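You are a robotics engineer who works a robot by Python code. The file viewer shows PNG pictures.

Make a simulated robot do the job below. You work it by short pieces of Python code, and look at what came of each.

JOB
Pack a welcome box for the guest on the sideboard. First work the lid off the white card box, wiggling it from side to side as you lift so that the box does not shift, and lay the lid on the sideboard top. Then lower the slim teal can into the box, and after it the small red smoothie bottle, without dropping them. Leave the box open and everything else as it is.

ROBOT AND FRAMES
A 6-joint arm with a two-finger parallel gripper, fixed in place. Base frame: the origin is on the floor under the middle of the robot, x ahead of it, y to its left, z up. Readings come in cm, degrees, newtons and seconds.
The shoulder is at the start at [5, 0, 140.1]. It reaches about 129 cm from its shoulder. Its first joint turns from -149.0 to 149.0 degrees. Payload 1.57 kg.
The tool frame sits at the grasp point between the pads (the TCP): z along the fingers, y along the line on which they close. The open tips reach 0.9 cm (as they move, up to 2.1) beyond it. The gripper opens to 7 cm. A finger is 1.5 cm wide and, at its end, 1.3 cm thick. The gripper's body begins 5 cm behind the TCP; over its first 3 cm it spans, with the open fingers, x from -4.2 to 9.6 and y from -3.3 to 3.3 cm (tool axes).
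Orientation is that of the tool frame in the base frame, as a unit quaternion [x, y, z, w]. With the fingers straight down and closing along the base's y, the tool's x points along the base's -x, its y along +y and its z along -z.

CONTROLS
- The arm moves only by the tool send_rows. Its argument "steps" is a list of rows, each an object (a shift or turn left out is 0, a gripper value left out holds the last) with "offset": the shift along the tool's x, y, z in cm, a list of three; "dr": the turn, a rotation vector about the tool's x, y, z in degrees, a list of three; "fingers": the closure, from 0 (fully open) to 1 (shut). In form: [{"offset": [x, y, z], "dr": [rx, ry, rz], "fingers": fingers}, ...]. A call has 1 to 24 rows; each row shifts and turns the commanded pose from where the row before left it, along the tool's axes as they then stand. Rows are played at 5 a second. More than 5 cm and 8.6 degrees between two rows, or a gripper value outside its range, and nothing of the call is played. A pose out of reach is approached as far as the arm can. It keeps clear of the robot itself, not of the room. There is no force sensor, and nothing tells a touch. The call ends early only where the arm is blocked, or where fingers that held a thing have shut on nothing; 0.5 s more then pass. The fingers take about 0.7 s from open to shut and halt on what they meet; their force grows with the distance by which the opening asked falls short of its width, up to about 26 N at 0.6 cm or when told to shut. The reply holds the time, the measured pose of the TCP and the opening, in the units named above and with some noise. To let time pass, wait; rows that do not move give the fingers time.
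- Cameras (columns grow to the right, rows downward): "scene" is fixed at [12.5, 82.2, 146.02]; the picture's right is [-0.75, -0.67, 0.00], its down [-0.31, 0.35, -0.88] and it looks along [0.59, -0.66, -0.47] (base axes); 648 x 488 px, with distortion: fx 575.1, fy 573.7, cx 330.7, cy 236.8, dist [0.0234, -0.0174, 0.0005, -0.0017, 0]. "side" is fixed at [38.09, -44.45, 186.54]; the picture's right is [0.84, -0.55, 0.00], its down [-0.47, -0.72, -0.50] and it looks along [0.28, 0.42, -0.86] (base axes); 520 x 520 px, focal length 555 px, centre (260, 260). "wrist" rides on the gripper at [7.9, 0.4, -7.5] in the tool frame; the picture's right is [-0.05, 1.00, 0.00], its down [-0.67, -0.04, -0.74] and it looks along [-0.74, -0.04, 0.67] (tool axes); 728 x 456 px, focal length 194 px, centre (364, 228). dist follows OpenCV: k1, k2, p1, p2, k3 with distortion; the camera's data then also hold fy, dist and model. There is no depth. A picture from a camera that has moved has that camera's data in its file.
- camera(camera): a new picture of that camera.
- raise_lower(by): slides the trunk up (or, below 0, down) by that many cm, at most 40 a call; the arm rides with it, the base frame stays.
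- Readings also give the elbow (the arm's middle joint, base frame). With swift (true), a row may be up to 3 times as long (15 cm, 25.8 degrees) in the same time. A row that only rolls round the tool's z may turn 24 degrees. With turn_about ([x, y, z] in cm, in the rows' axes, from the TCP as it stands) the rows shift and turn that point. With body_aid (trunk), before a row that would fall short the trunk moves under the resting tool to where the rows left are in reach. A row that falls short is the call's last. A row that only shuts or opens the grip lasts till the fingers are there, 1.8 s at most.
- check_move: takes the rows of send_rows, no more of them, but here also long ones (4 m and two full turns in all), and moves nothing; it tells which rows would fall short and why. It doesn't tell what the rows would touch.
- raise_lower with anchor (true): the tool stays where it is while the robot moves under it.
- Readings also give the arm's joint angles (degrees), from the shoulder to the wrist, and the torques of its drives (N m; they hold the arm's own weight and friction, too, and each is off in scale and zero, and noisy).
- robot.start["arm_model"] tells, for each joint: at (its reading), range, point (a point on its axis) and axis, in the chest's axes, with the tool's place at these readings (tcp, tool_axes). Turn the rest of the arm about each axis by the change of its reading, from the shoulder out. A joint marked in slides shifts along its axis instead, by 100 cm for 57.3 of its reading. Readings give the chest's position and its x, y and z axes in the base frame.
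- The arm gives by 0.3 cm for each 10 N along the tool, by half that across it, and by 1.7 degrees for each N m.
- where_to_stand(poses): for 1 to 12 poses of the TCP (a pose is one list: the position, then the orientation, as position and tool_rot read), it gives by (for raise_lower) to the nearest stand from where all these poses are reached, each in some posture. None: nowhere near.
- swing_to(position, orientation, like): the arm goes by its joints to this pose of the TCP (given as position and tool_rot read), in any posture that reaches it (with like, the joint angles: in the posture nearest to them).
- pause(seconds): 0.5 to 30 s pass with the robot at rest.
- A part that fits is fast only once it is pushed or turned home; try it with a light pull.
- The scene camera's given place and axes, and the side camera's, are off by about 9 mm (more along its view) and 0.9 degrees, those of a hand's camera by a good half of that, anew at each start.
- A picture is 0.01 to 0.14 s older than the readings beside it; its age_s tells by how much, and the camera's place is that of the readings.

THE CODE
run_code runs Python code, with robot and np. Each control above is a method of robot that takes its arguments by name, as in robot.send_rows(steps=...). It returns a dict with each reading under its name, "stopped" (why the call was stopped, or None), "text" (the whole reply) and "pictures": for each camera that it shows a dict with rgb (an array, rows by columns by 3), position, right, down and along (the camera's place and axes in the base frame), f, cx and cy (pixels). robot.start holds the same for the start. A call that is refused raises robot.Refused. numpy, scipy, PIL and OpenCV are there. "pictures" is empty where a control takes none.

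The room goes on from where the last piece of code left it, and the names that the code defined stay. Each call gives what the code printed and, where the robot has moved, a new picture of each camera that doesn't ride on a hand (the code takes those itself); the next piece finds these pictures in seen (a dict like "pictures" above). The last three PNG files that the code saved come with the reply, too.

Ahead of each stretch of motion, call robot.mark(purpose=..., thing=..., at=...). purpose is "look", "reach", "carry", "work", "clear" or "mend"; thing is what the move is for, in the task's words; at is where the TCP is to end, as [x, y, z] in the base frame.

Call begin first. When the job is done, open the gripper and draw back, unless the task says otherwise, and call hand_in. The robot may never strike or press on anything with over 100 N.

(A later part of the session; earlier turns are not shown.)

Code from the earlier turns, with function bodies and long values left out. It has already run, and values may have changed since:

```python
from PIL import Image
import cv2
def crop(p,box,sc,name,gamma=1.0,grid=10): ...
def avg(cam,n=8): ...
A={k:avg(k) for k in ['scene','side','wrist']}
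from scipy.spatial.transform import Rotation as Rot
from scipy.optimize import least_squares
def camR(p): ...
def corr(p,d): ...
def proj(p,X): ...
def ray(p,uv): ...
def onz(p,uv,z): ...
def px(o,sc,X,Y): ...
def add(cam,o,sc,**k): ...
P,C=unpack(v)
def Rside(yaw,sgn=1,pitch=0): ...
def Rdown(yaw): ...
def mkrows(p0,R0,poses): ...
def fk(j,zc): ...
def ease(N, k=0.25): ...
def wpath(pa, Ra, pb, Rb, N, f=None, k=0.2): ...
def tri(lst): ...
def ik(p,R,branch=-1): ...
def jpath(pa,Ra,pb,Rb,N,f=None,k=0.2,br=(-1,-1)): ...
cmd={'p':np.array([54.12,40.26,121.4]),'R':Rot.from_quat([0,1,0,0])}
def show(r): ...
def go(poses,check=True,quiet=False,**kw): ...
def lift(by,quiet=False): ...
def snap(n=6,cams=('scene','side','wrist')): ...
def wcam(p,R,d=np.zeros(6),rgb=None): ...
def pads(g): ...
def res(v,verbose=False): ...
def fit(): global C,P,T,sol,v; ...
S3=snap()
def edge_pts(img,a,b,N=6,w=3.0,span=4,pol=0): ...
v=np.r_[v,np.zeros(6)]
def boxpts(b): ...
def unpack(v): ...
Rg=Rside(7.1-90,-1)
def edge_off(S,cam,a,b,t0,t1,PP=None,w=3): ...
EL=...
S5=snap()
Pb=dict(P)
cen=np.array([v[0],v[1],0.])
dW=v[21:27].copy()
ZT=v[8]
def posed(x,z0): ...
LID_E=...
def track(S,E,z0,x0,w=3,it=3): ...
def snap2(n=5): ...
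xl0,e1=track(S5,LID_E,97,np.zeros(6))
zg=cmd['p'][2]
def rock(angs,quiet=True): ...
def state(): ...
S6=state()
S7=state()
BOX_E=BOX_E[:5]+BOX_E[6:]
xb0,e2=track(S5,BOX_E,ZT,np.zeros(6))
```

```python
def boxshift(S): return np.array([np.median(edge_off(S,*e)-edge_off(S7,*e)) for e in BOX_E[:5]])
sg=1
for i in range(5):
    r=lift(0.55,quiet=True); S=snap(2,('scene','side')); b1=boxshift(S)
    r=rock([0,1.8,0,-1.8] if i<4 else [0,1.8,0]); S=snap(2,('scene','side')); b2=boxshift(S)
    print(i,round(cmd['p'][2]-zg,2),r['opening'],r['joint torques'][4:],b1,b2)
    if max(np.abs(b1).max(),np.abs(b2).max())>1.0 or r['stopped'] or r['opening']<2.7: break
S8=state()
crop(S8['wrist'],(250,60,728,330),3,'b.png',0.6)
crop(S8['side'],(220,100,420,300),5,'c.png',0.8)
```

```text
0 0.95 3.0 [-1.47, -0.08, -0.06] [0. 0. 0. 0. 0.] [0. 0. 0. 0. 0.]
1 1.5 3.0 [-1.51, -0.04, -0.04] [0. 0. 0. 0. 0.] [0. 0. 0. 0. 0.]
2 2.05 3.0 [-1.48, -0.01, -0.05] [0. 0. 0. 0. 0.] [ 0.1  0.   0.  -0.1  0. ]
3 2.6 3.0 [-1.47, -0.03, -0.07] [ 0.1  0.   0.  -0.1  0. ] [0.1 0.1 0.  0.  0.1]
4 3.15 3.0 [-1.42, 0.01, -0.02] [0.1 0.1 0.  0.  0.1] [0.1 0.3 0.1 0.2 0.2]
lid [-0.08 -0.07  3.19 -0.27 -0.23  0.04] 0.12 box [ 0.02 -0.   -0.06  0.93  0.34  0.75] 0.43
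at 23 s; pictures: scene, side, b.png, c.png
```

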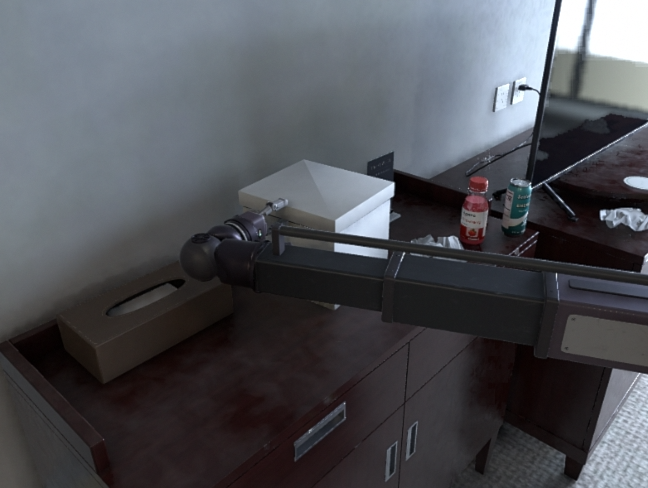

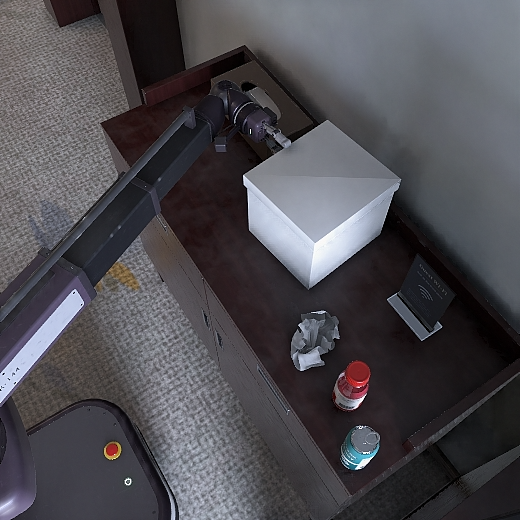

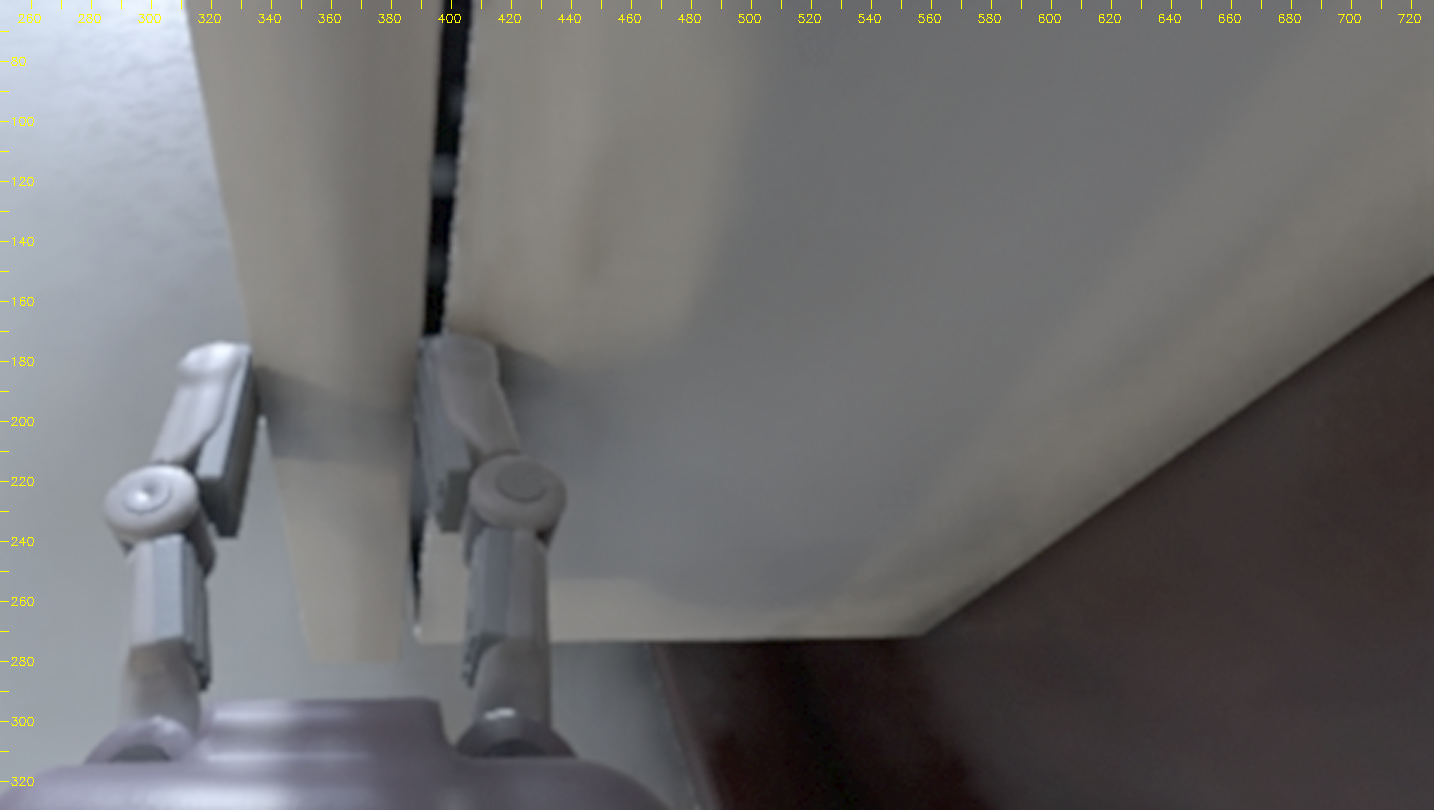

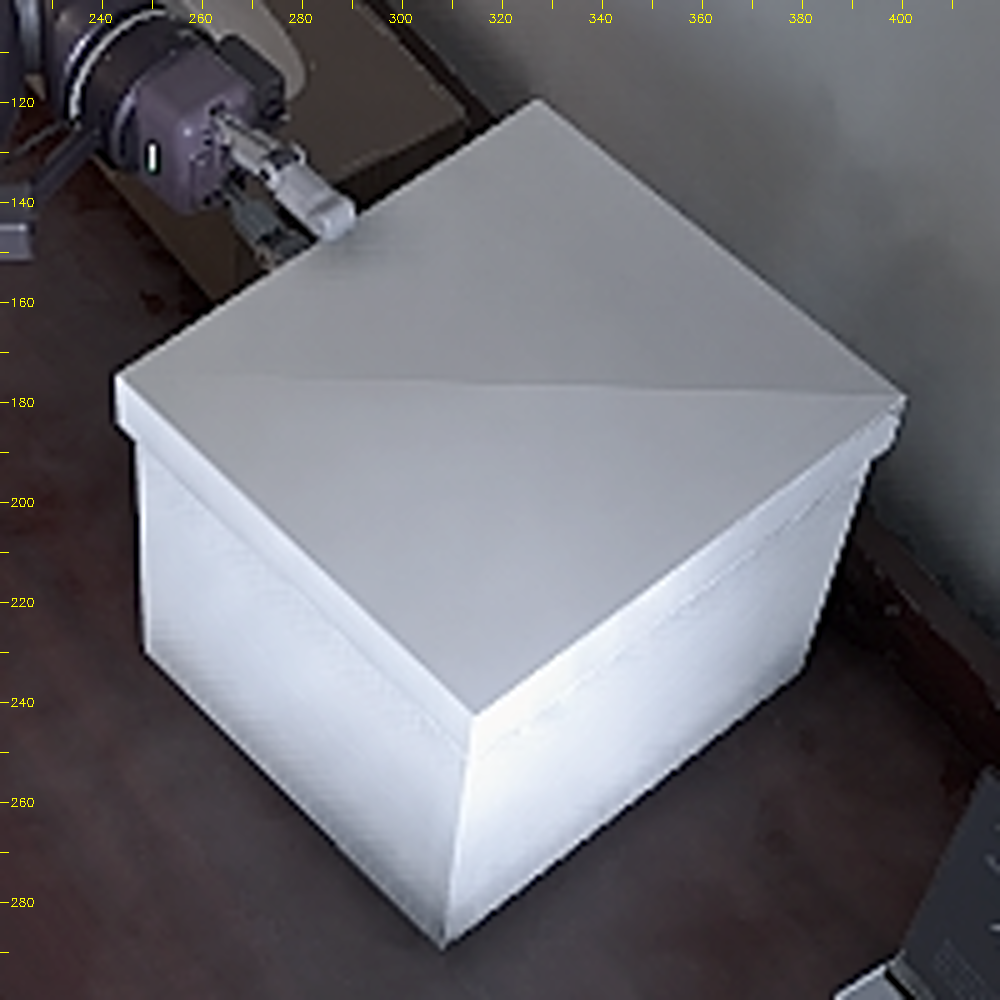

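```python
Rp=Rside(0,-1); pl=np.array([56.0,40.0,83.4])
path=wpath(cmd['p']+[0,0,3.5],cmd['R'],pl,Rp,18,k=0.3)
cor=np.array([[sx*11.4,1.5,z] for sx in(-1,1) for z in(1.6,22.4)])
allc=np.array([q[0]+q[1].apply(cor) for q in path]); print('lid sweep',allc.min((0,1)),allc.max((0,1)))
J=np.array([ik(q[0],q[1])[0] for q in path]);print(J.min(0),J.max(0))
assert allc[...,0].max()<100
robot.mark(purpose='carry',thing='lid of the white card box',at=[float(x) for x in pl])
r=lift(3.5)
r=go(path)
S9=snap2()
Image.fromarray((255*(S9['wrist']['rgb']/255)**0.6).astype(np.uint8)).resize((1456,912),Image.LANCZOS).save('w.png')
crop(S9['side'],(220,100,420,300),5,'c.png',0.8)
```

```text
lid sweep [ 57.6  -4.9 102. ] [ 98.   51.4 102. ]
[ -50.85    0.      1.      1.    -90.   -108.29   -0.  ] [-26.     0.    10.55  10.55 -90.   -50.85   0.  ]
t 23.6 pos [83.79, 18.66, 103.38] cmd [ 83.83  18.67 103.5 ] rot err(tool) [ 0.26 -0.12  0.23] open 3.0 stopped None
  j [-25.9, 0.0, 10.9, 10.3, -90.2, -108.7, 0.1] tq [-0.2, 0.02, 0.22, 0.05, -1.51, -0.01, -0.05] chest [0.04, -0.13, 103.48]
t 27.4 pos [55.96, 40.11, 103.61] cmd [ 56.   40.  103.5] rot err(tool) [ 0.06  0.17 -0.17] open 3.0 stopped None
  j [-51.2, 0.0, 1.3, 0.7, -90.2, -51.5, 0.0] tq [0.41, 0.03, 0.44, 0.15, -1.25, -0.05, 0.01] chest [0.02, -0.13, 103.48]
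at 27 s; pictures: scene, side, w.png, c.png
```

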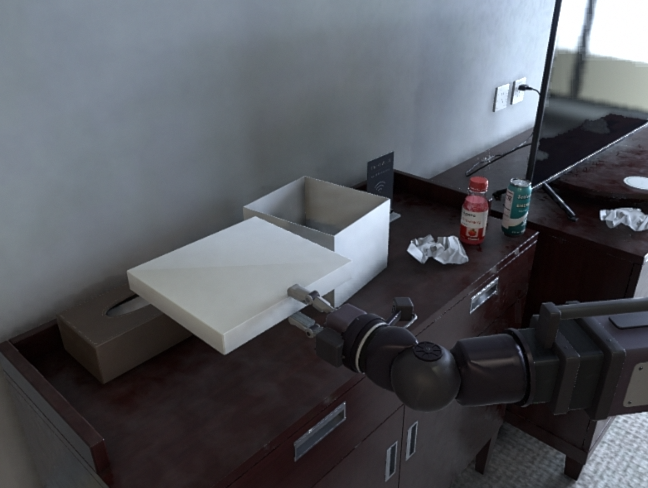

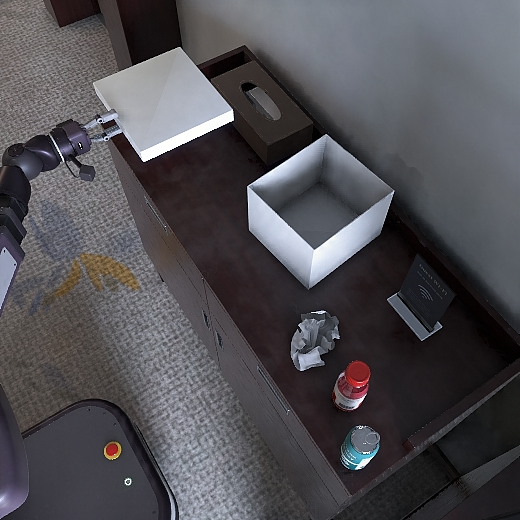

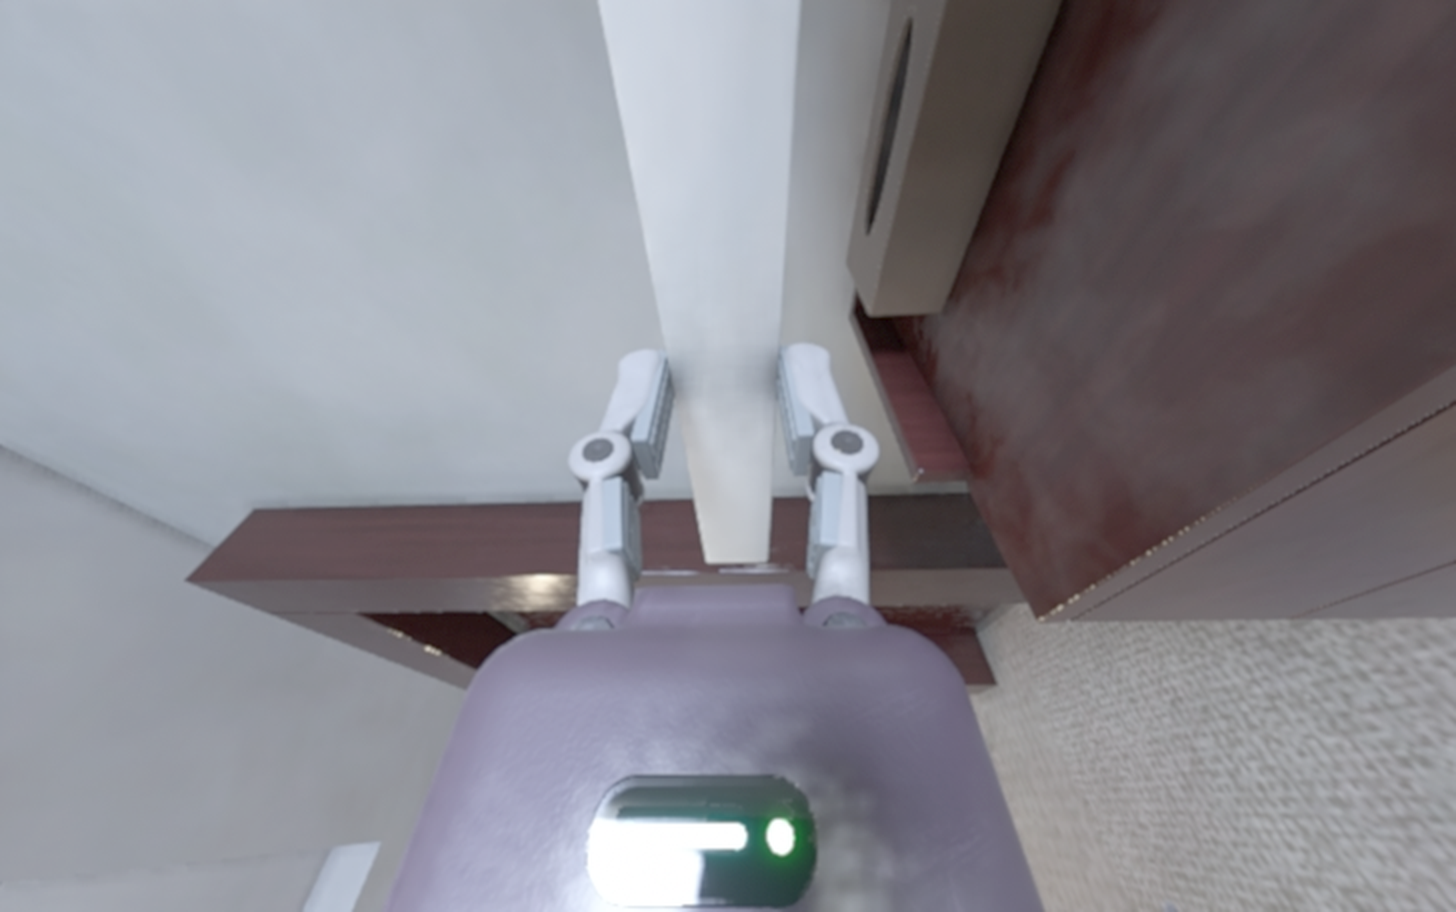

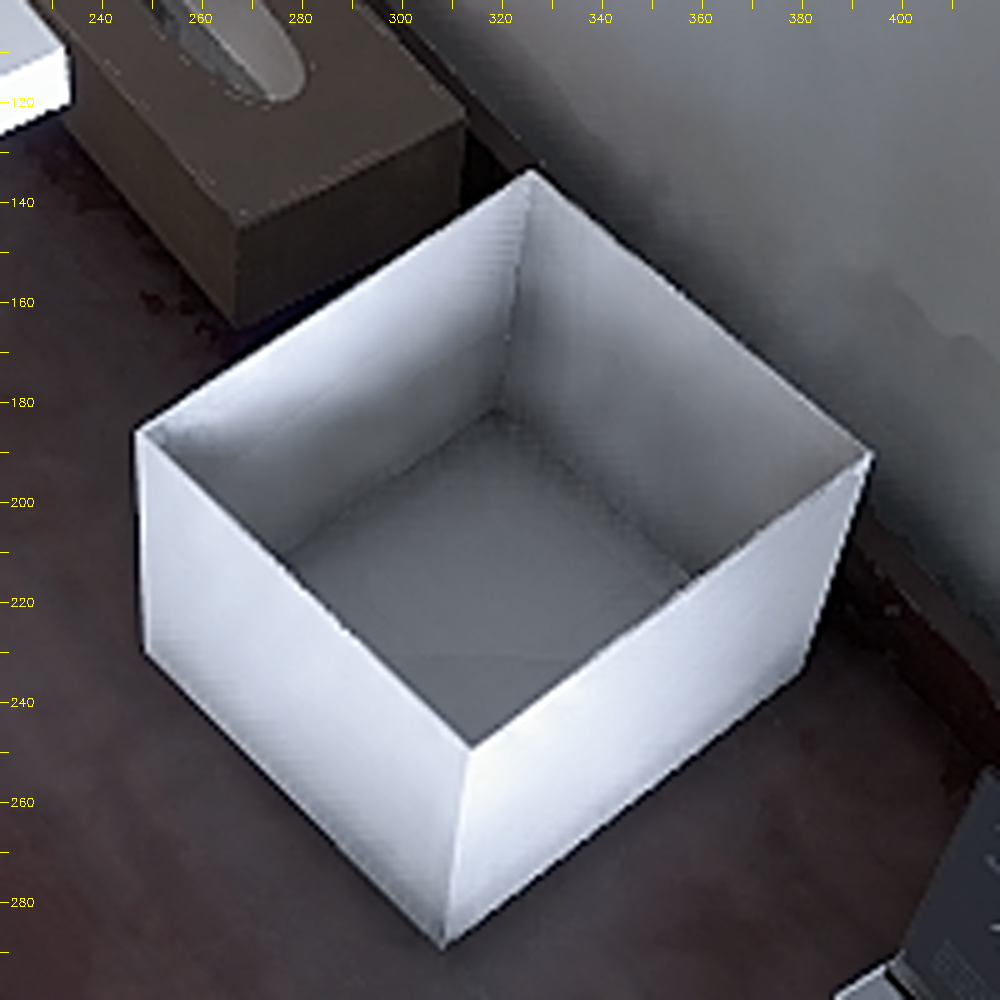

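```python
cw=wcam(cmd['p'],cmd['R'],dW)
for q in [(1040,620),(1130,563),(1200,519),(1455,365)]: print(onz(cw,px((0,0),2,*q),ZT))
print('TFL pred',proj(cw,P['TFL'])*2+1,'kbFL',proj(cw,P['kbFL'])*2+1,'rI',proj(cw,P['rI'])*2+1)
for q in [(300,417),(409,336),(480,278)]: print(onz(C['scene'],q,ZT))
for a,b in [((127.5,270.5),(179.5,47)),((255,216),(232,108.5)),((222.5,336),(93,82)),((351,260),(139,151))]: print(tri([(C['scene'],a),(C['side'],b)])[0])
```

```text
[58.71 63.36 81.89]
[58.74 54.37 81.89]
[58.74 49.89 81.89]
[58.61 41.24 81.89]
TFL pred [[1039.52  620.67]] kbFL [[942.05 311.72]] rI [[921.9  470.43]]
[58.57 38.74 81.89]
[57.91 12.03 81.89]
[ 58.36 -13.82  81.89]
[ 78.49  51.12 104.8 ]
[ 78.28  28.56 105.06]
[ 57.79  51.38 104.66]
[ 57.47  28.85 104.99]
at 27 s; pictures: none, as the robot has not moved
```

```python
r=lift(83.40-cmd['p'][2])
S10=snap2()
crop(S10['wrist'],(250,100,520,330),4,'b.png',0.6)
crop(S10['scene'],(130,330,400,488),5,'a.png',0.6)
crop(S10['side'],(90,100,260,230),6,'c.png',0.6)
```

```text
t 30.2 pos [55.77, 40.13, 83.56] cmd [56.  40.  83.4] rot err(tool) [ 0.06  0.17 -0.17] open 3.0 stopped None
  j [-51.2, 0.0, 1.3, 0.7, -90.1, -51.5, 0.0] tq [0.18, 0.02, -0.45, -0.43, -0.89, -0.02, -0.11] chest [-0.01, -0.02, 83.56]
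at 30 s; pictures: scene, side, b.png, a.png, c.png
```

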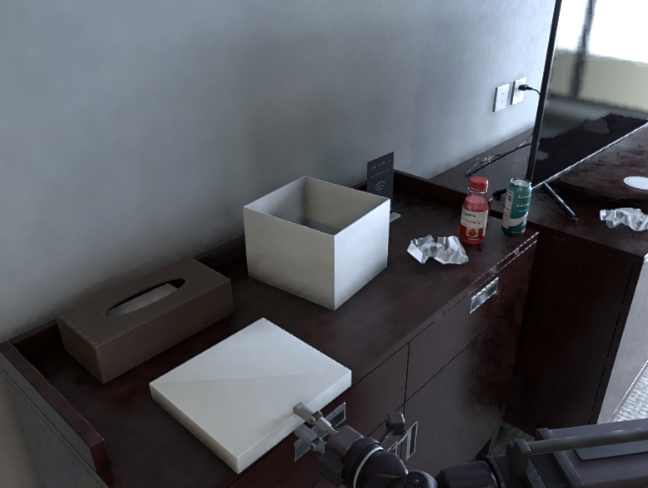

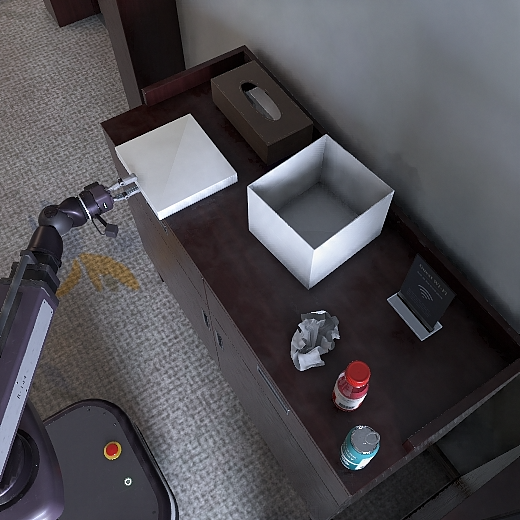

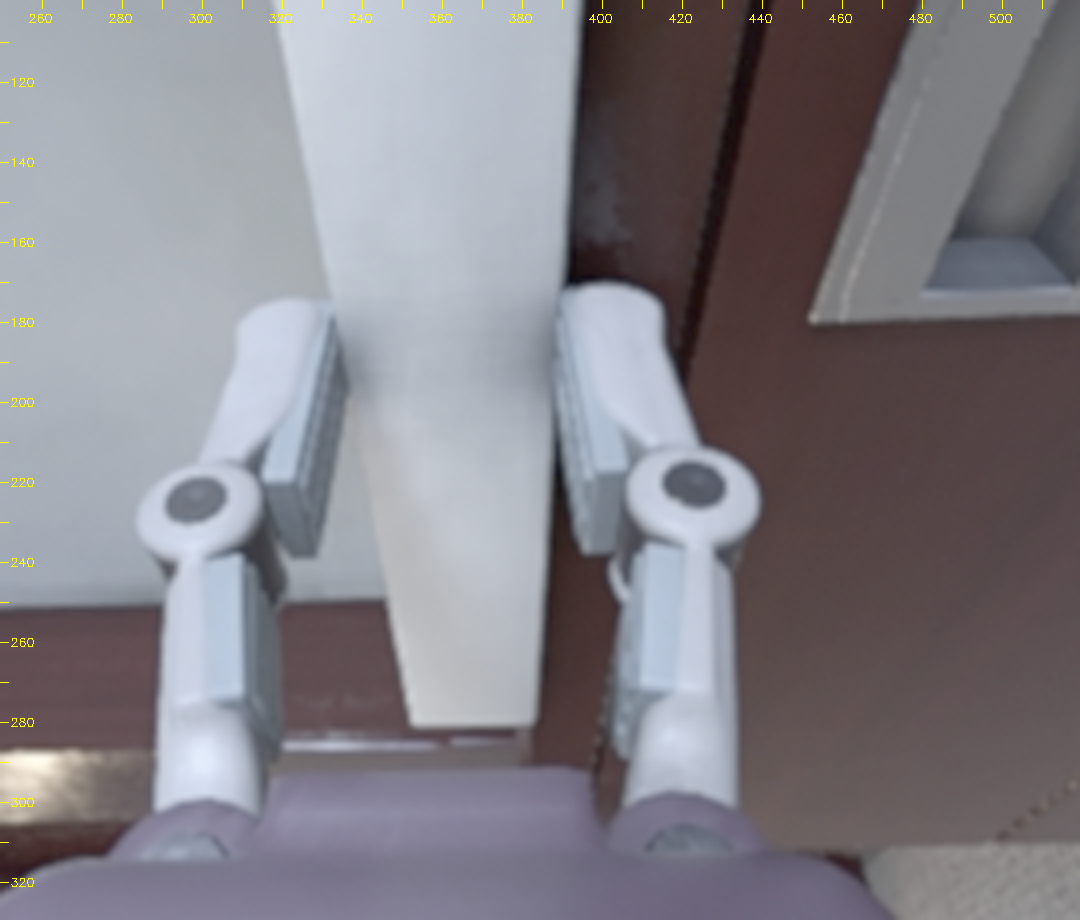

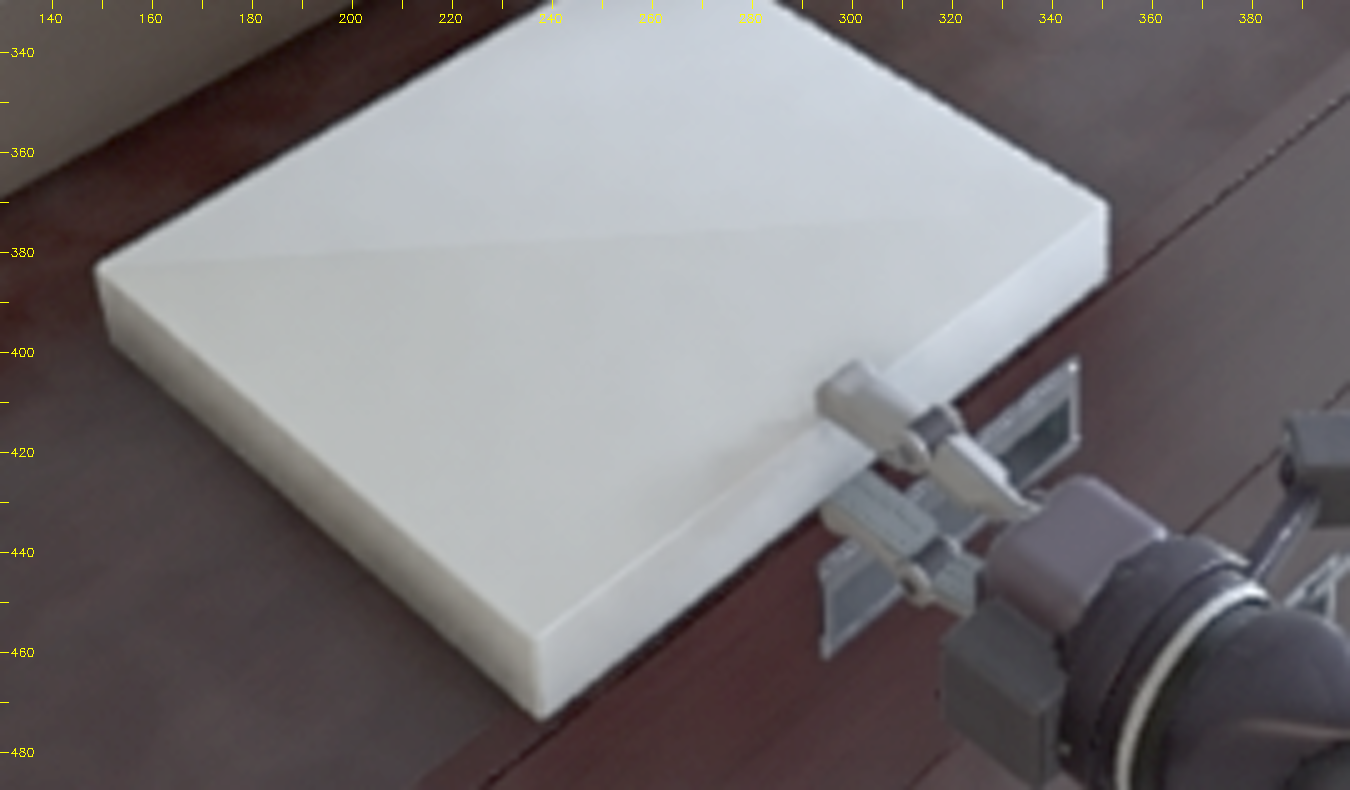

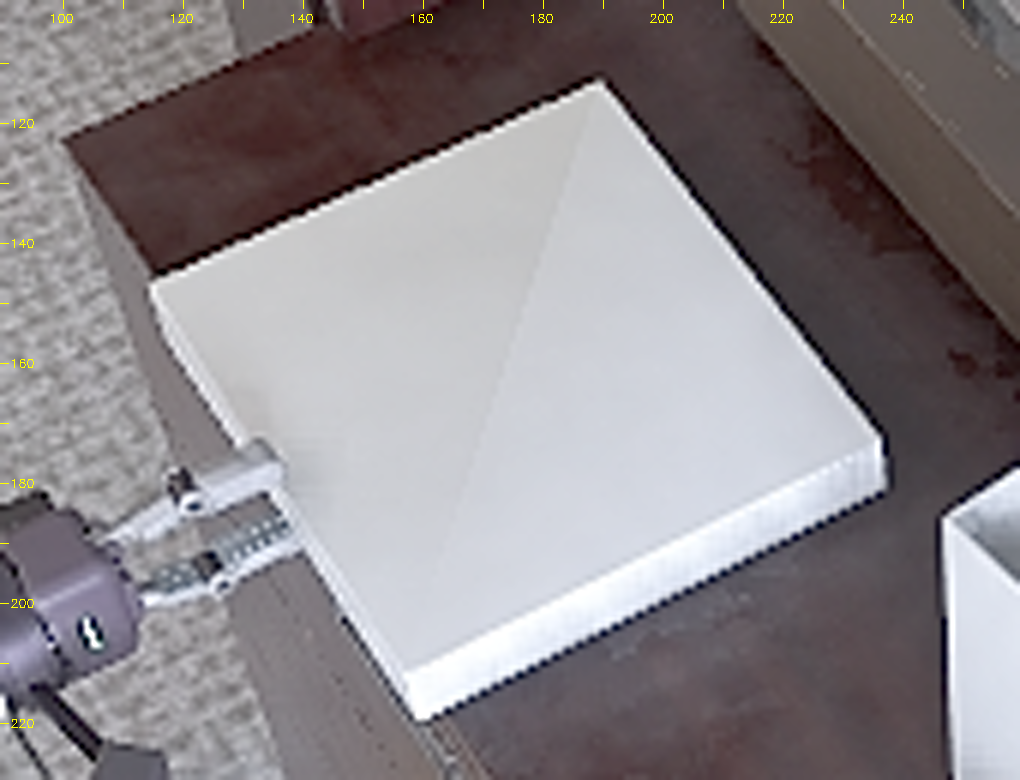

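```python
robot.mark(purpose='clear',thing='lid of the white card box',at=[56.0,40.0,88.0])
r=go([(cmd['p'],cmd['R'],0.0)],check=False)
assert r['opening']>6.7
r=lift(4.6)
robot.mark(purpose='work',thing='lid of the white card box',at=[60.0,40.0,88.0])
r=go(wpath(cmd['p'],cmd['R'],[60.0,40,88],Rp,6,k=0.35))
S11=snap2()
crop(S11['scene'],(110,300,400,488),4,'a.png',0.6)
crop(S11['side'],(90,90,270,230),6,'c.png',0.6)
crop(S11['side'],(320,330,520,520),5,'b.png',0.5)
```

```text
t 30.9 pos [55.76, 40.14, 83.55] cmd [56.  40.  83.4] rot err(tool) [-0.    0.23 -0.  ] open 7.02 stopped None
  j [-51.2, 0.0, 1.3, 0.7, -90.1, -51.5, 0.0] tq [-0.27, 0.02, 0.26, 0.16, -1.07, 0.01, -0.03] chest [-0.01, -0.02, 83.55]
t 32.0 pos [55.95, 39.91, 88.13] cmd [56. 40. 88.] rot err(tool) [-0.    0.23 -0.  ] open 7.02 stopped None
  j [-51.1, 0.0, 1.3, 0.7, -90.1, -51.4, 0.0] tq [0.24, 0.02, 0.29, 0.16, -1.16, 0.02, 0.02] chest [-0.01, 0.0, 88.13]
t 33.5 pos [59.93, 39.85, 88.08] cmd [60. 40. 88.] rot err(tool) [-0.06  0.17 -0.06] open 7.02 stopped None
  j [-47.9, 0.0, 2.0, 1.5, -90.0, -48.2, 0.0] tq [0.02, 0.01, -0.09, 0.01, -1.01, 0.05, -0.03] chest [-0.01, 0.0, 88.13]
at 34 s; pictures: scene, side, a.png, c.png, b.png
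```

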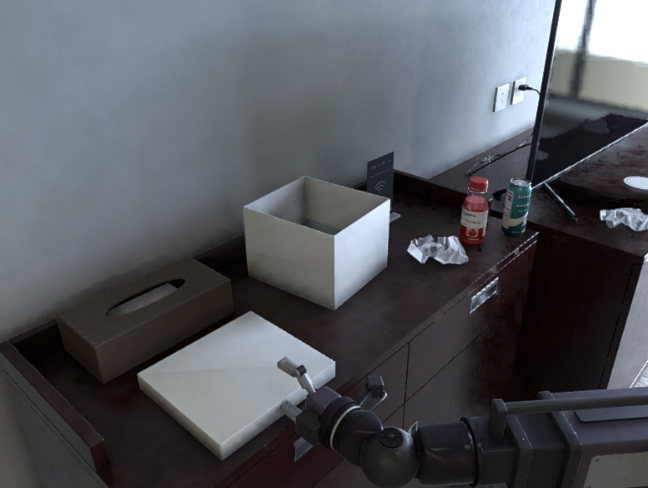

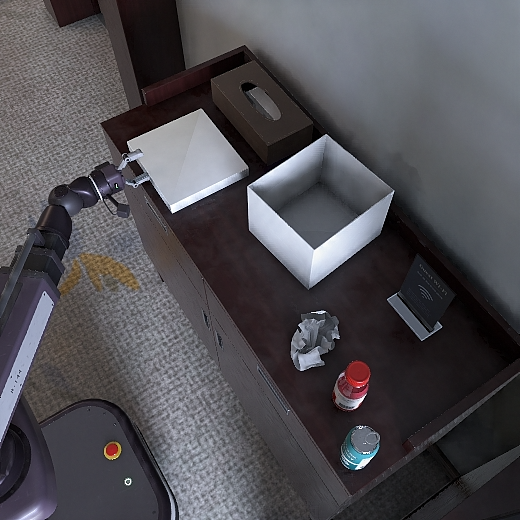

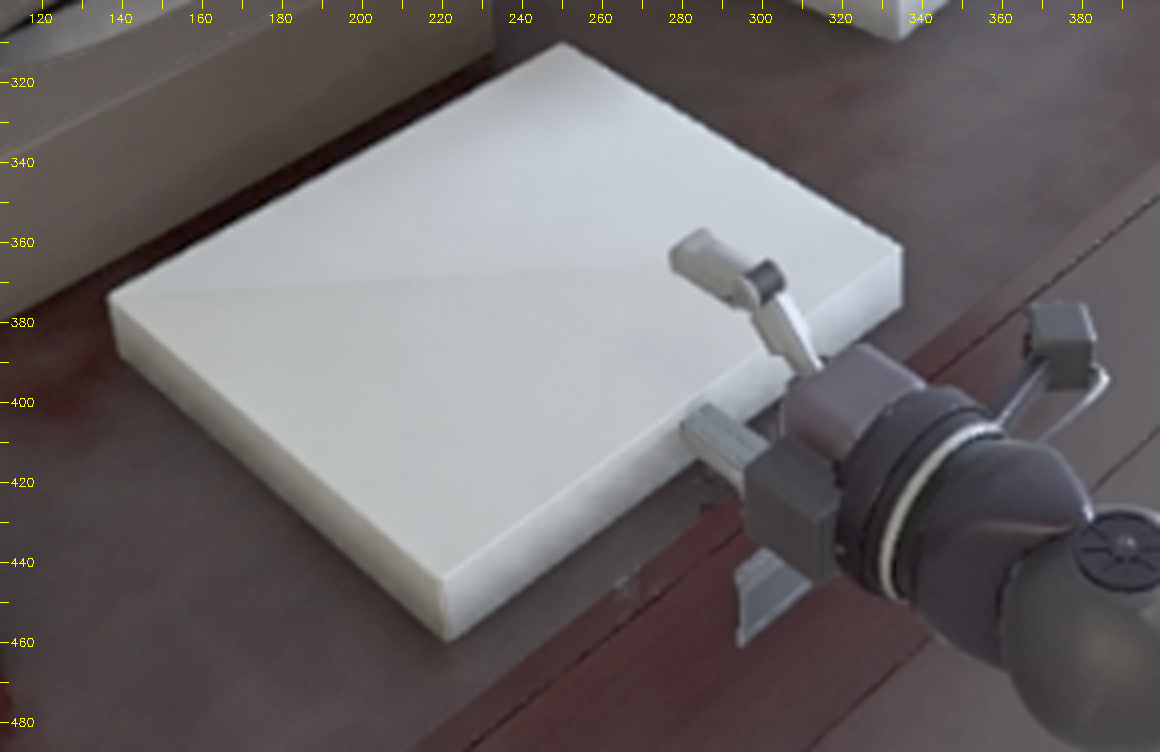

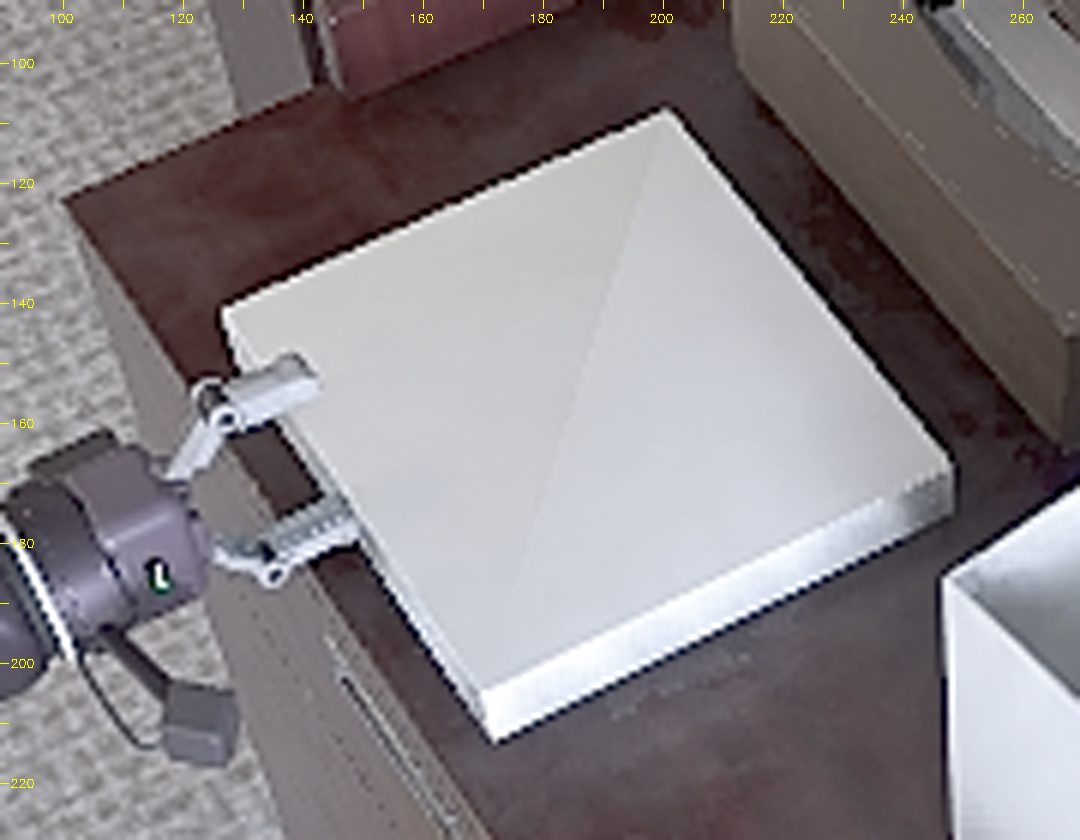

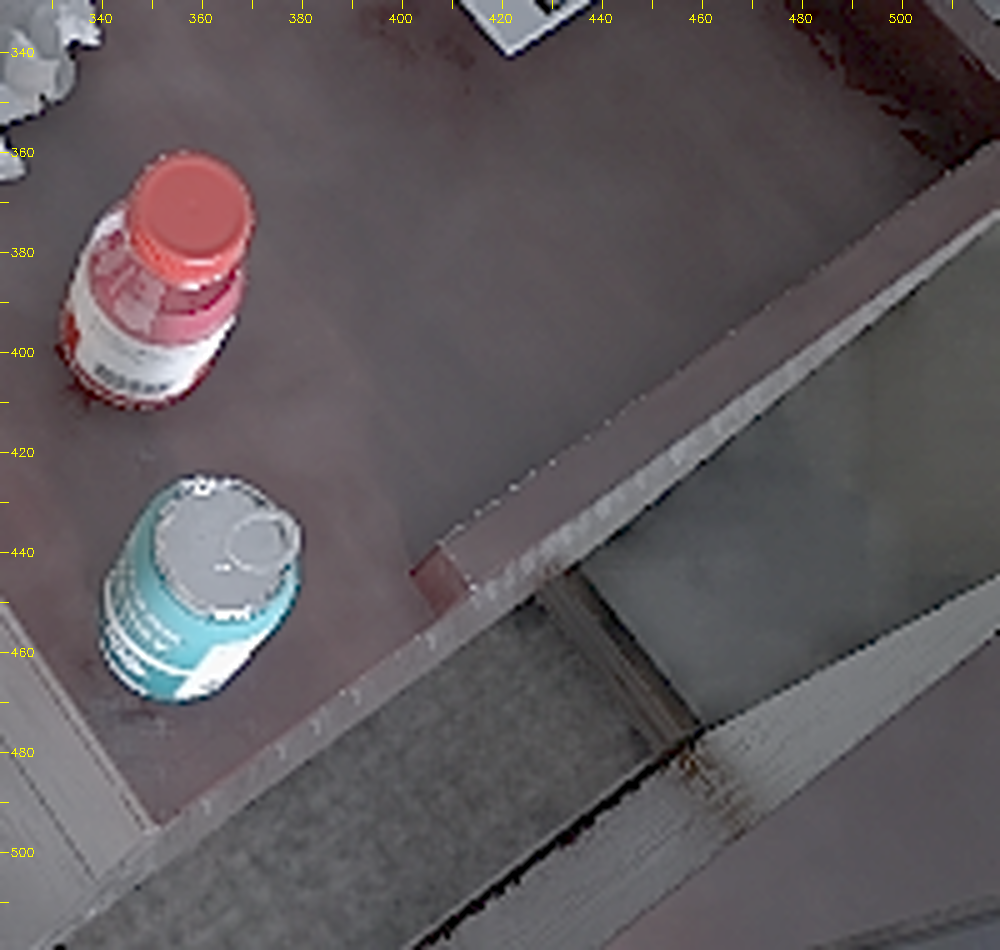

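```python
canp=P['can'].copy(); capp=P['cap'].copy()
pth=jpath([59,40,123.],Rp,[canp[0],canp[1],104.4],Rdown(0),22)
rows=mkrows([59,40,123.],Rp,pth); print(max(np.linalg.norm(r['offset']) for r in rows),max(np.linalg.norm(r['dr']) for r in rows),np.array([q[0] for q in pth]).min(0),np.array([q[0] for q in pth]).max(0))
assert max(np.linalg.norm(r['offset']) for r in rows)<5
robot.mark(purpose='clear',thing='lid of the white card box',at=[59.0,40.0,123.0])
r=go([(np.array([59.,40,88]),Rp)],quiet=True)
r=lift(35)
robot.mark(purpose='reach',thing='slim teal can',at=[float(canp[0]),float(canp[1]),92.7])
r=go(pth)
S12=snap2()
Image.fromarray((255*(S12['wrist']['rgb']/255)**0.7).astype(np.uint8)).resize((1456,912),Image.LANCZOS).save('w.png')
```

```text
5.72052604707543 7.950510802880758 [ 59.42 -36.64 104.4 ] [ 73.64  39.49 122.86]
Traceback (most recent call last):
  File "code28", line 5, in <module>
    assert max(np.linalg.norm(r['offset']) for r in rows)<5
           ^^^^^^^^^^^^^^^^^^^^^^^^^^^^^^^^^^^^^^^^^^^^^^^^
AssertionError
at 34 s; pictures: none, as the robot has not moved
```

```python
def jpath2(pa,Ra,pb,Rb,N,f=None,k=0.15):
    ja,wa=ik(pa,Ra); jb,_=ik(pb,Rb); ts=np.linspace(0,1,201); F=[fk(ja*(1-t)+jb*t,wa[2]) for t in ts]
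    ds=[max(np.linalg.norm(b[0]-a[0])/5,np.degrees((a[1].inv()*b[1]).magnitude())/8.6) for a,b in zip(F,F[1:])]; sc=np.r_[0,np.cumsum(ds)]
    out=[]
    for e in ease(N,k):
        t=np.interp(e*sc[-1],sc,ts); p,R=fk(ja*(1-t)+jb*t,wa[2]); out.append((p,R,None if f is None else f[0]*(1-t)+f[1]*t))
    return out
pth=jpath2([59,40,123.],Rp,[canp[0],canp[1],104.4],Rdown(0),22)
rows=mkrows([59,40,123.],Rp,pth); m=(max(np.linalg.norm(r['offset']) for r in rows),max(np.linalg.norm(r['dr']) for r in rows)); print(m)
assert m[0]<5 and m[1]<8.6
robot.mark(purpose='clear',thing='lid of the white card box',at=[59.0,40.0,123.0])
r=go([(np.array([59.,40,88]),Rp)],quiet=True)
r=lift(35)
robot.mark(purpose='reach',thing='slim teal can',at=[float(canp[0]),float(canp[1]),92.7])
r=go(pth)
S12=snap2()
Image.fromarray((255*(S12['wrist']['rgb']/255)**0.7).astype(np.uint8)).resize((1456,912),Image.LANCZOS).save('w.png')
```

```text
(np.float64(4.508073650288147), np.float64(7.51911329792988))
t 38.4 pos [58.92, 39.96, 123.02] cmd [ 59.  40. 123.] rot err(tool) [ 0.11  0.34 -0.  ] open 7.02 stopped None
  j [-48.6, 0.0, 1.8, 1.2, -90.0, -49.0, 0.0] tq [-0.06, 0.02, -0.08, -0.39, -1.06, 0.02, -0.01] chest [-0.1, -0.03, 123.08]
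Traceback (most recent call last):
  File "code29", line 16, in <module>
    r=go(pth)
  File "code14", line 11, in go
    if 'every row is in reach' not in t: raise RuntimeError(t)
                                         ^^^^^^^^^^^^^^^^^^^^^
RuntimeError: would fall short: row 14, 16, 17, 18, 19, 20, 21, 22 (row 14: the arm can't take that pose from this posture; short by 1.1 cm and 2.0 degrees; no clear posture reaches the last pose from here; with body_aid the robot looks for a place from which the rows are in reach)
at 38 s; pictures: scene, side
```

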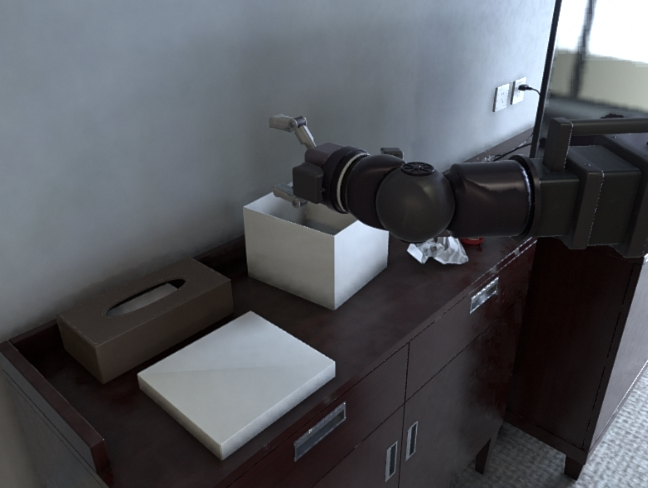

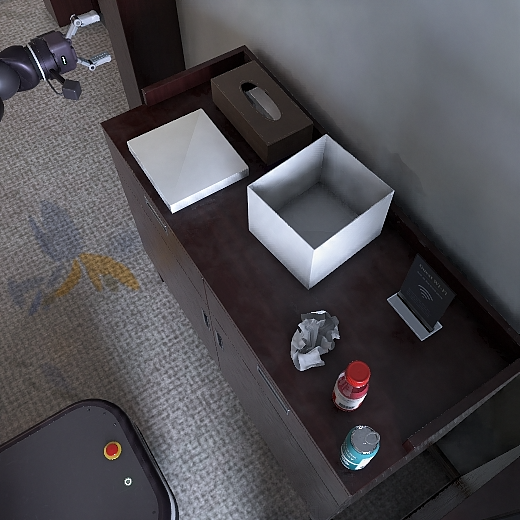

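```python
def swing(p,R):
    j,_=ik(p,R)
    r=robot.swing_to(position=[float(x) for x in p],orientation=[float(x) for x in R.as_quat()],like=[float(x) for x in j])
    cmd['p']=np.array(p,float);cmd['R']=R; show(r); return r
r=swing([canp[0],canp[1],104.45],Rdown(0))
S12=snap2()
Image.fromarray((255*(S12['wrist']['rgb']/255)**0.7).astype(np.uint8)).resize((1456,912),Image.LANCZOS).save('w.png')
```

```text
t 45.7 pos [63.02, -36.67, 104.4] cmd [ 62.93 -36.64 104.45] rot err(tool) [ 0.   -0.23  0.11] open 7.02 stopped None
  j [32.3, 0.0, 6.1, 5.6, 0.1, -89.8, -32.2] tq [-0.54, 0.03, 0.01, -0.24, -0.01, 0.0, 0.0] chest [-0.09, -0.04, 123.05]
at 46 s; pictures: scene, side, w.png
```

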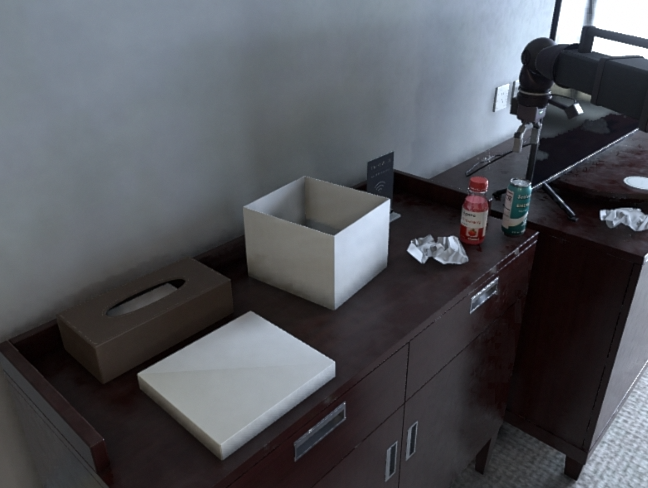

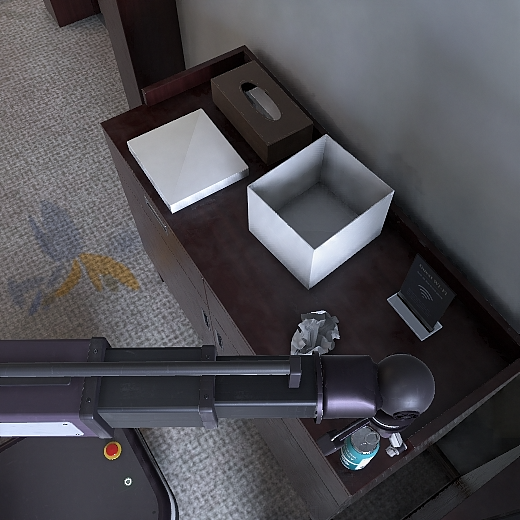

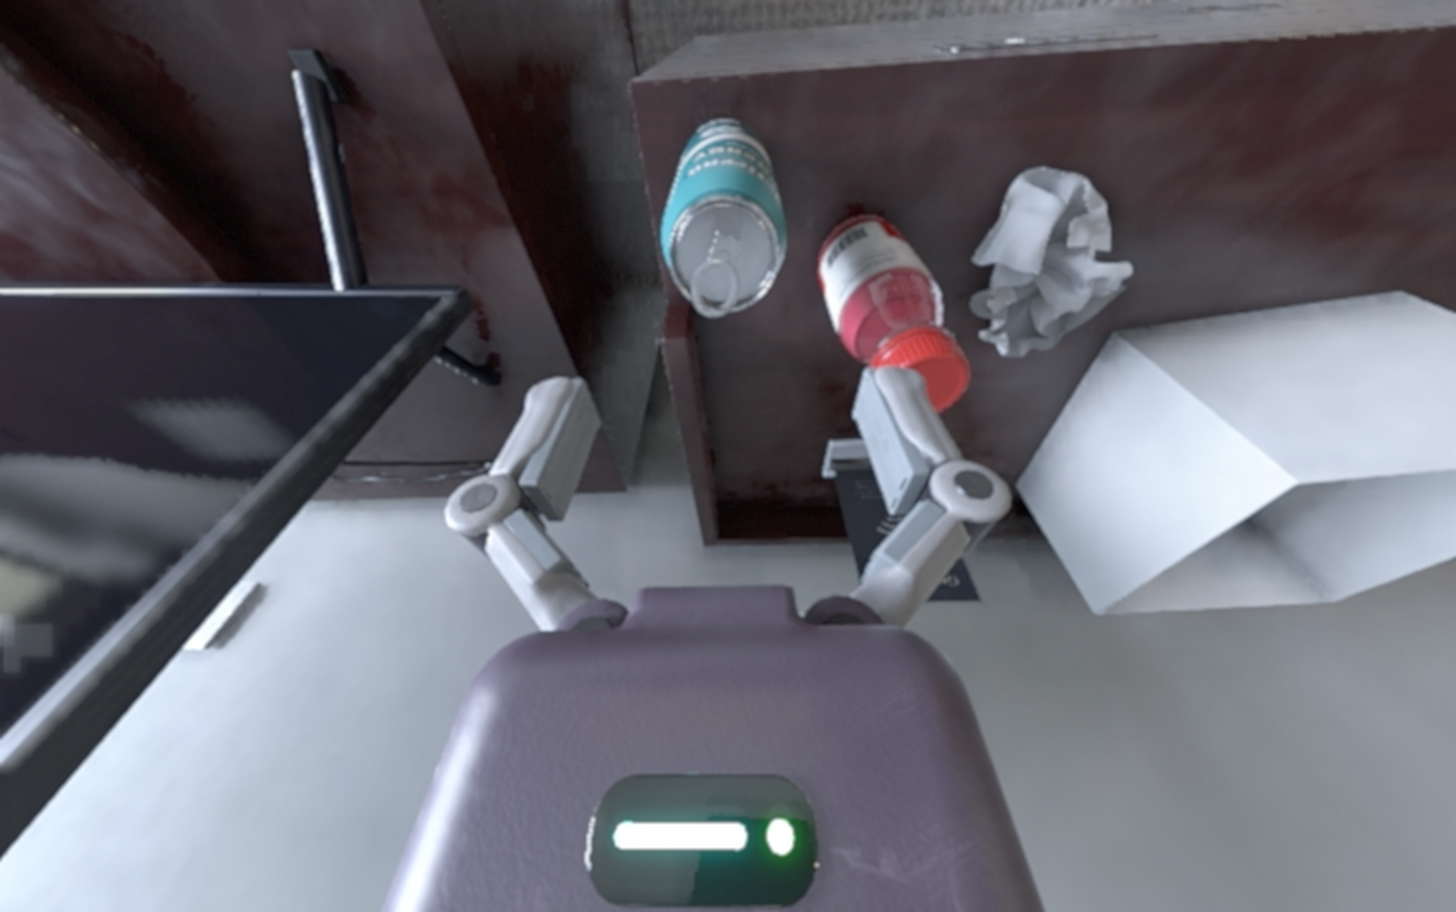

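```python
def circ(c,r,z): a=np.linspace(0,2*np.pi,60); return np.stack([c[0]+r*np.cos(a),c[1]+r*np.sin(a),np.full(60,z)],1)
def overlay(cam,img,box,sc,name,curves,g=0.7):
    crop(img,box,sc,name,g); c=np.array(Image.open(name))
    for X in curves:
        u=(proj(cam,X)-box[:2]+0.5)*sc
        for q in u: cv2.circle(c,(int(q[0]),int(q[1])),1,(255,255,0),-1)
    Image.fromarray(c).save(name)
cw=wcam(np.array([62.98,-36.65,104.43]),cmd['R']*Rot.from_rotvec(np.radians([0,-.15,.05])),dW)
cur=[circ(canp,2.35,95.14),circ(canp,2.75,93.9),circ(canp,2.75,82.7),circ(capp,1.95,97.1),circ(capp,1.95,95.3),circ(capp,2.85,91),circ(capp,2.85,82.7)]
overlay(cw,S12['wrist']['rgb'],(310,40,510,220),6,'a.png',cur)
overlay(C['scene'],A['scene']['rgb'],(440,165,560,260),9,'b.png',cur)
overlay(C['side'],A['side']['rgb'],(310,350,410,490),7,'c.png',cur)
```

```text
at 46 s; pictures: a.png, b.png, c.png
```

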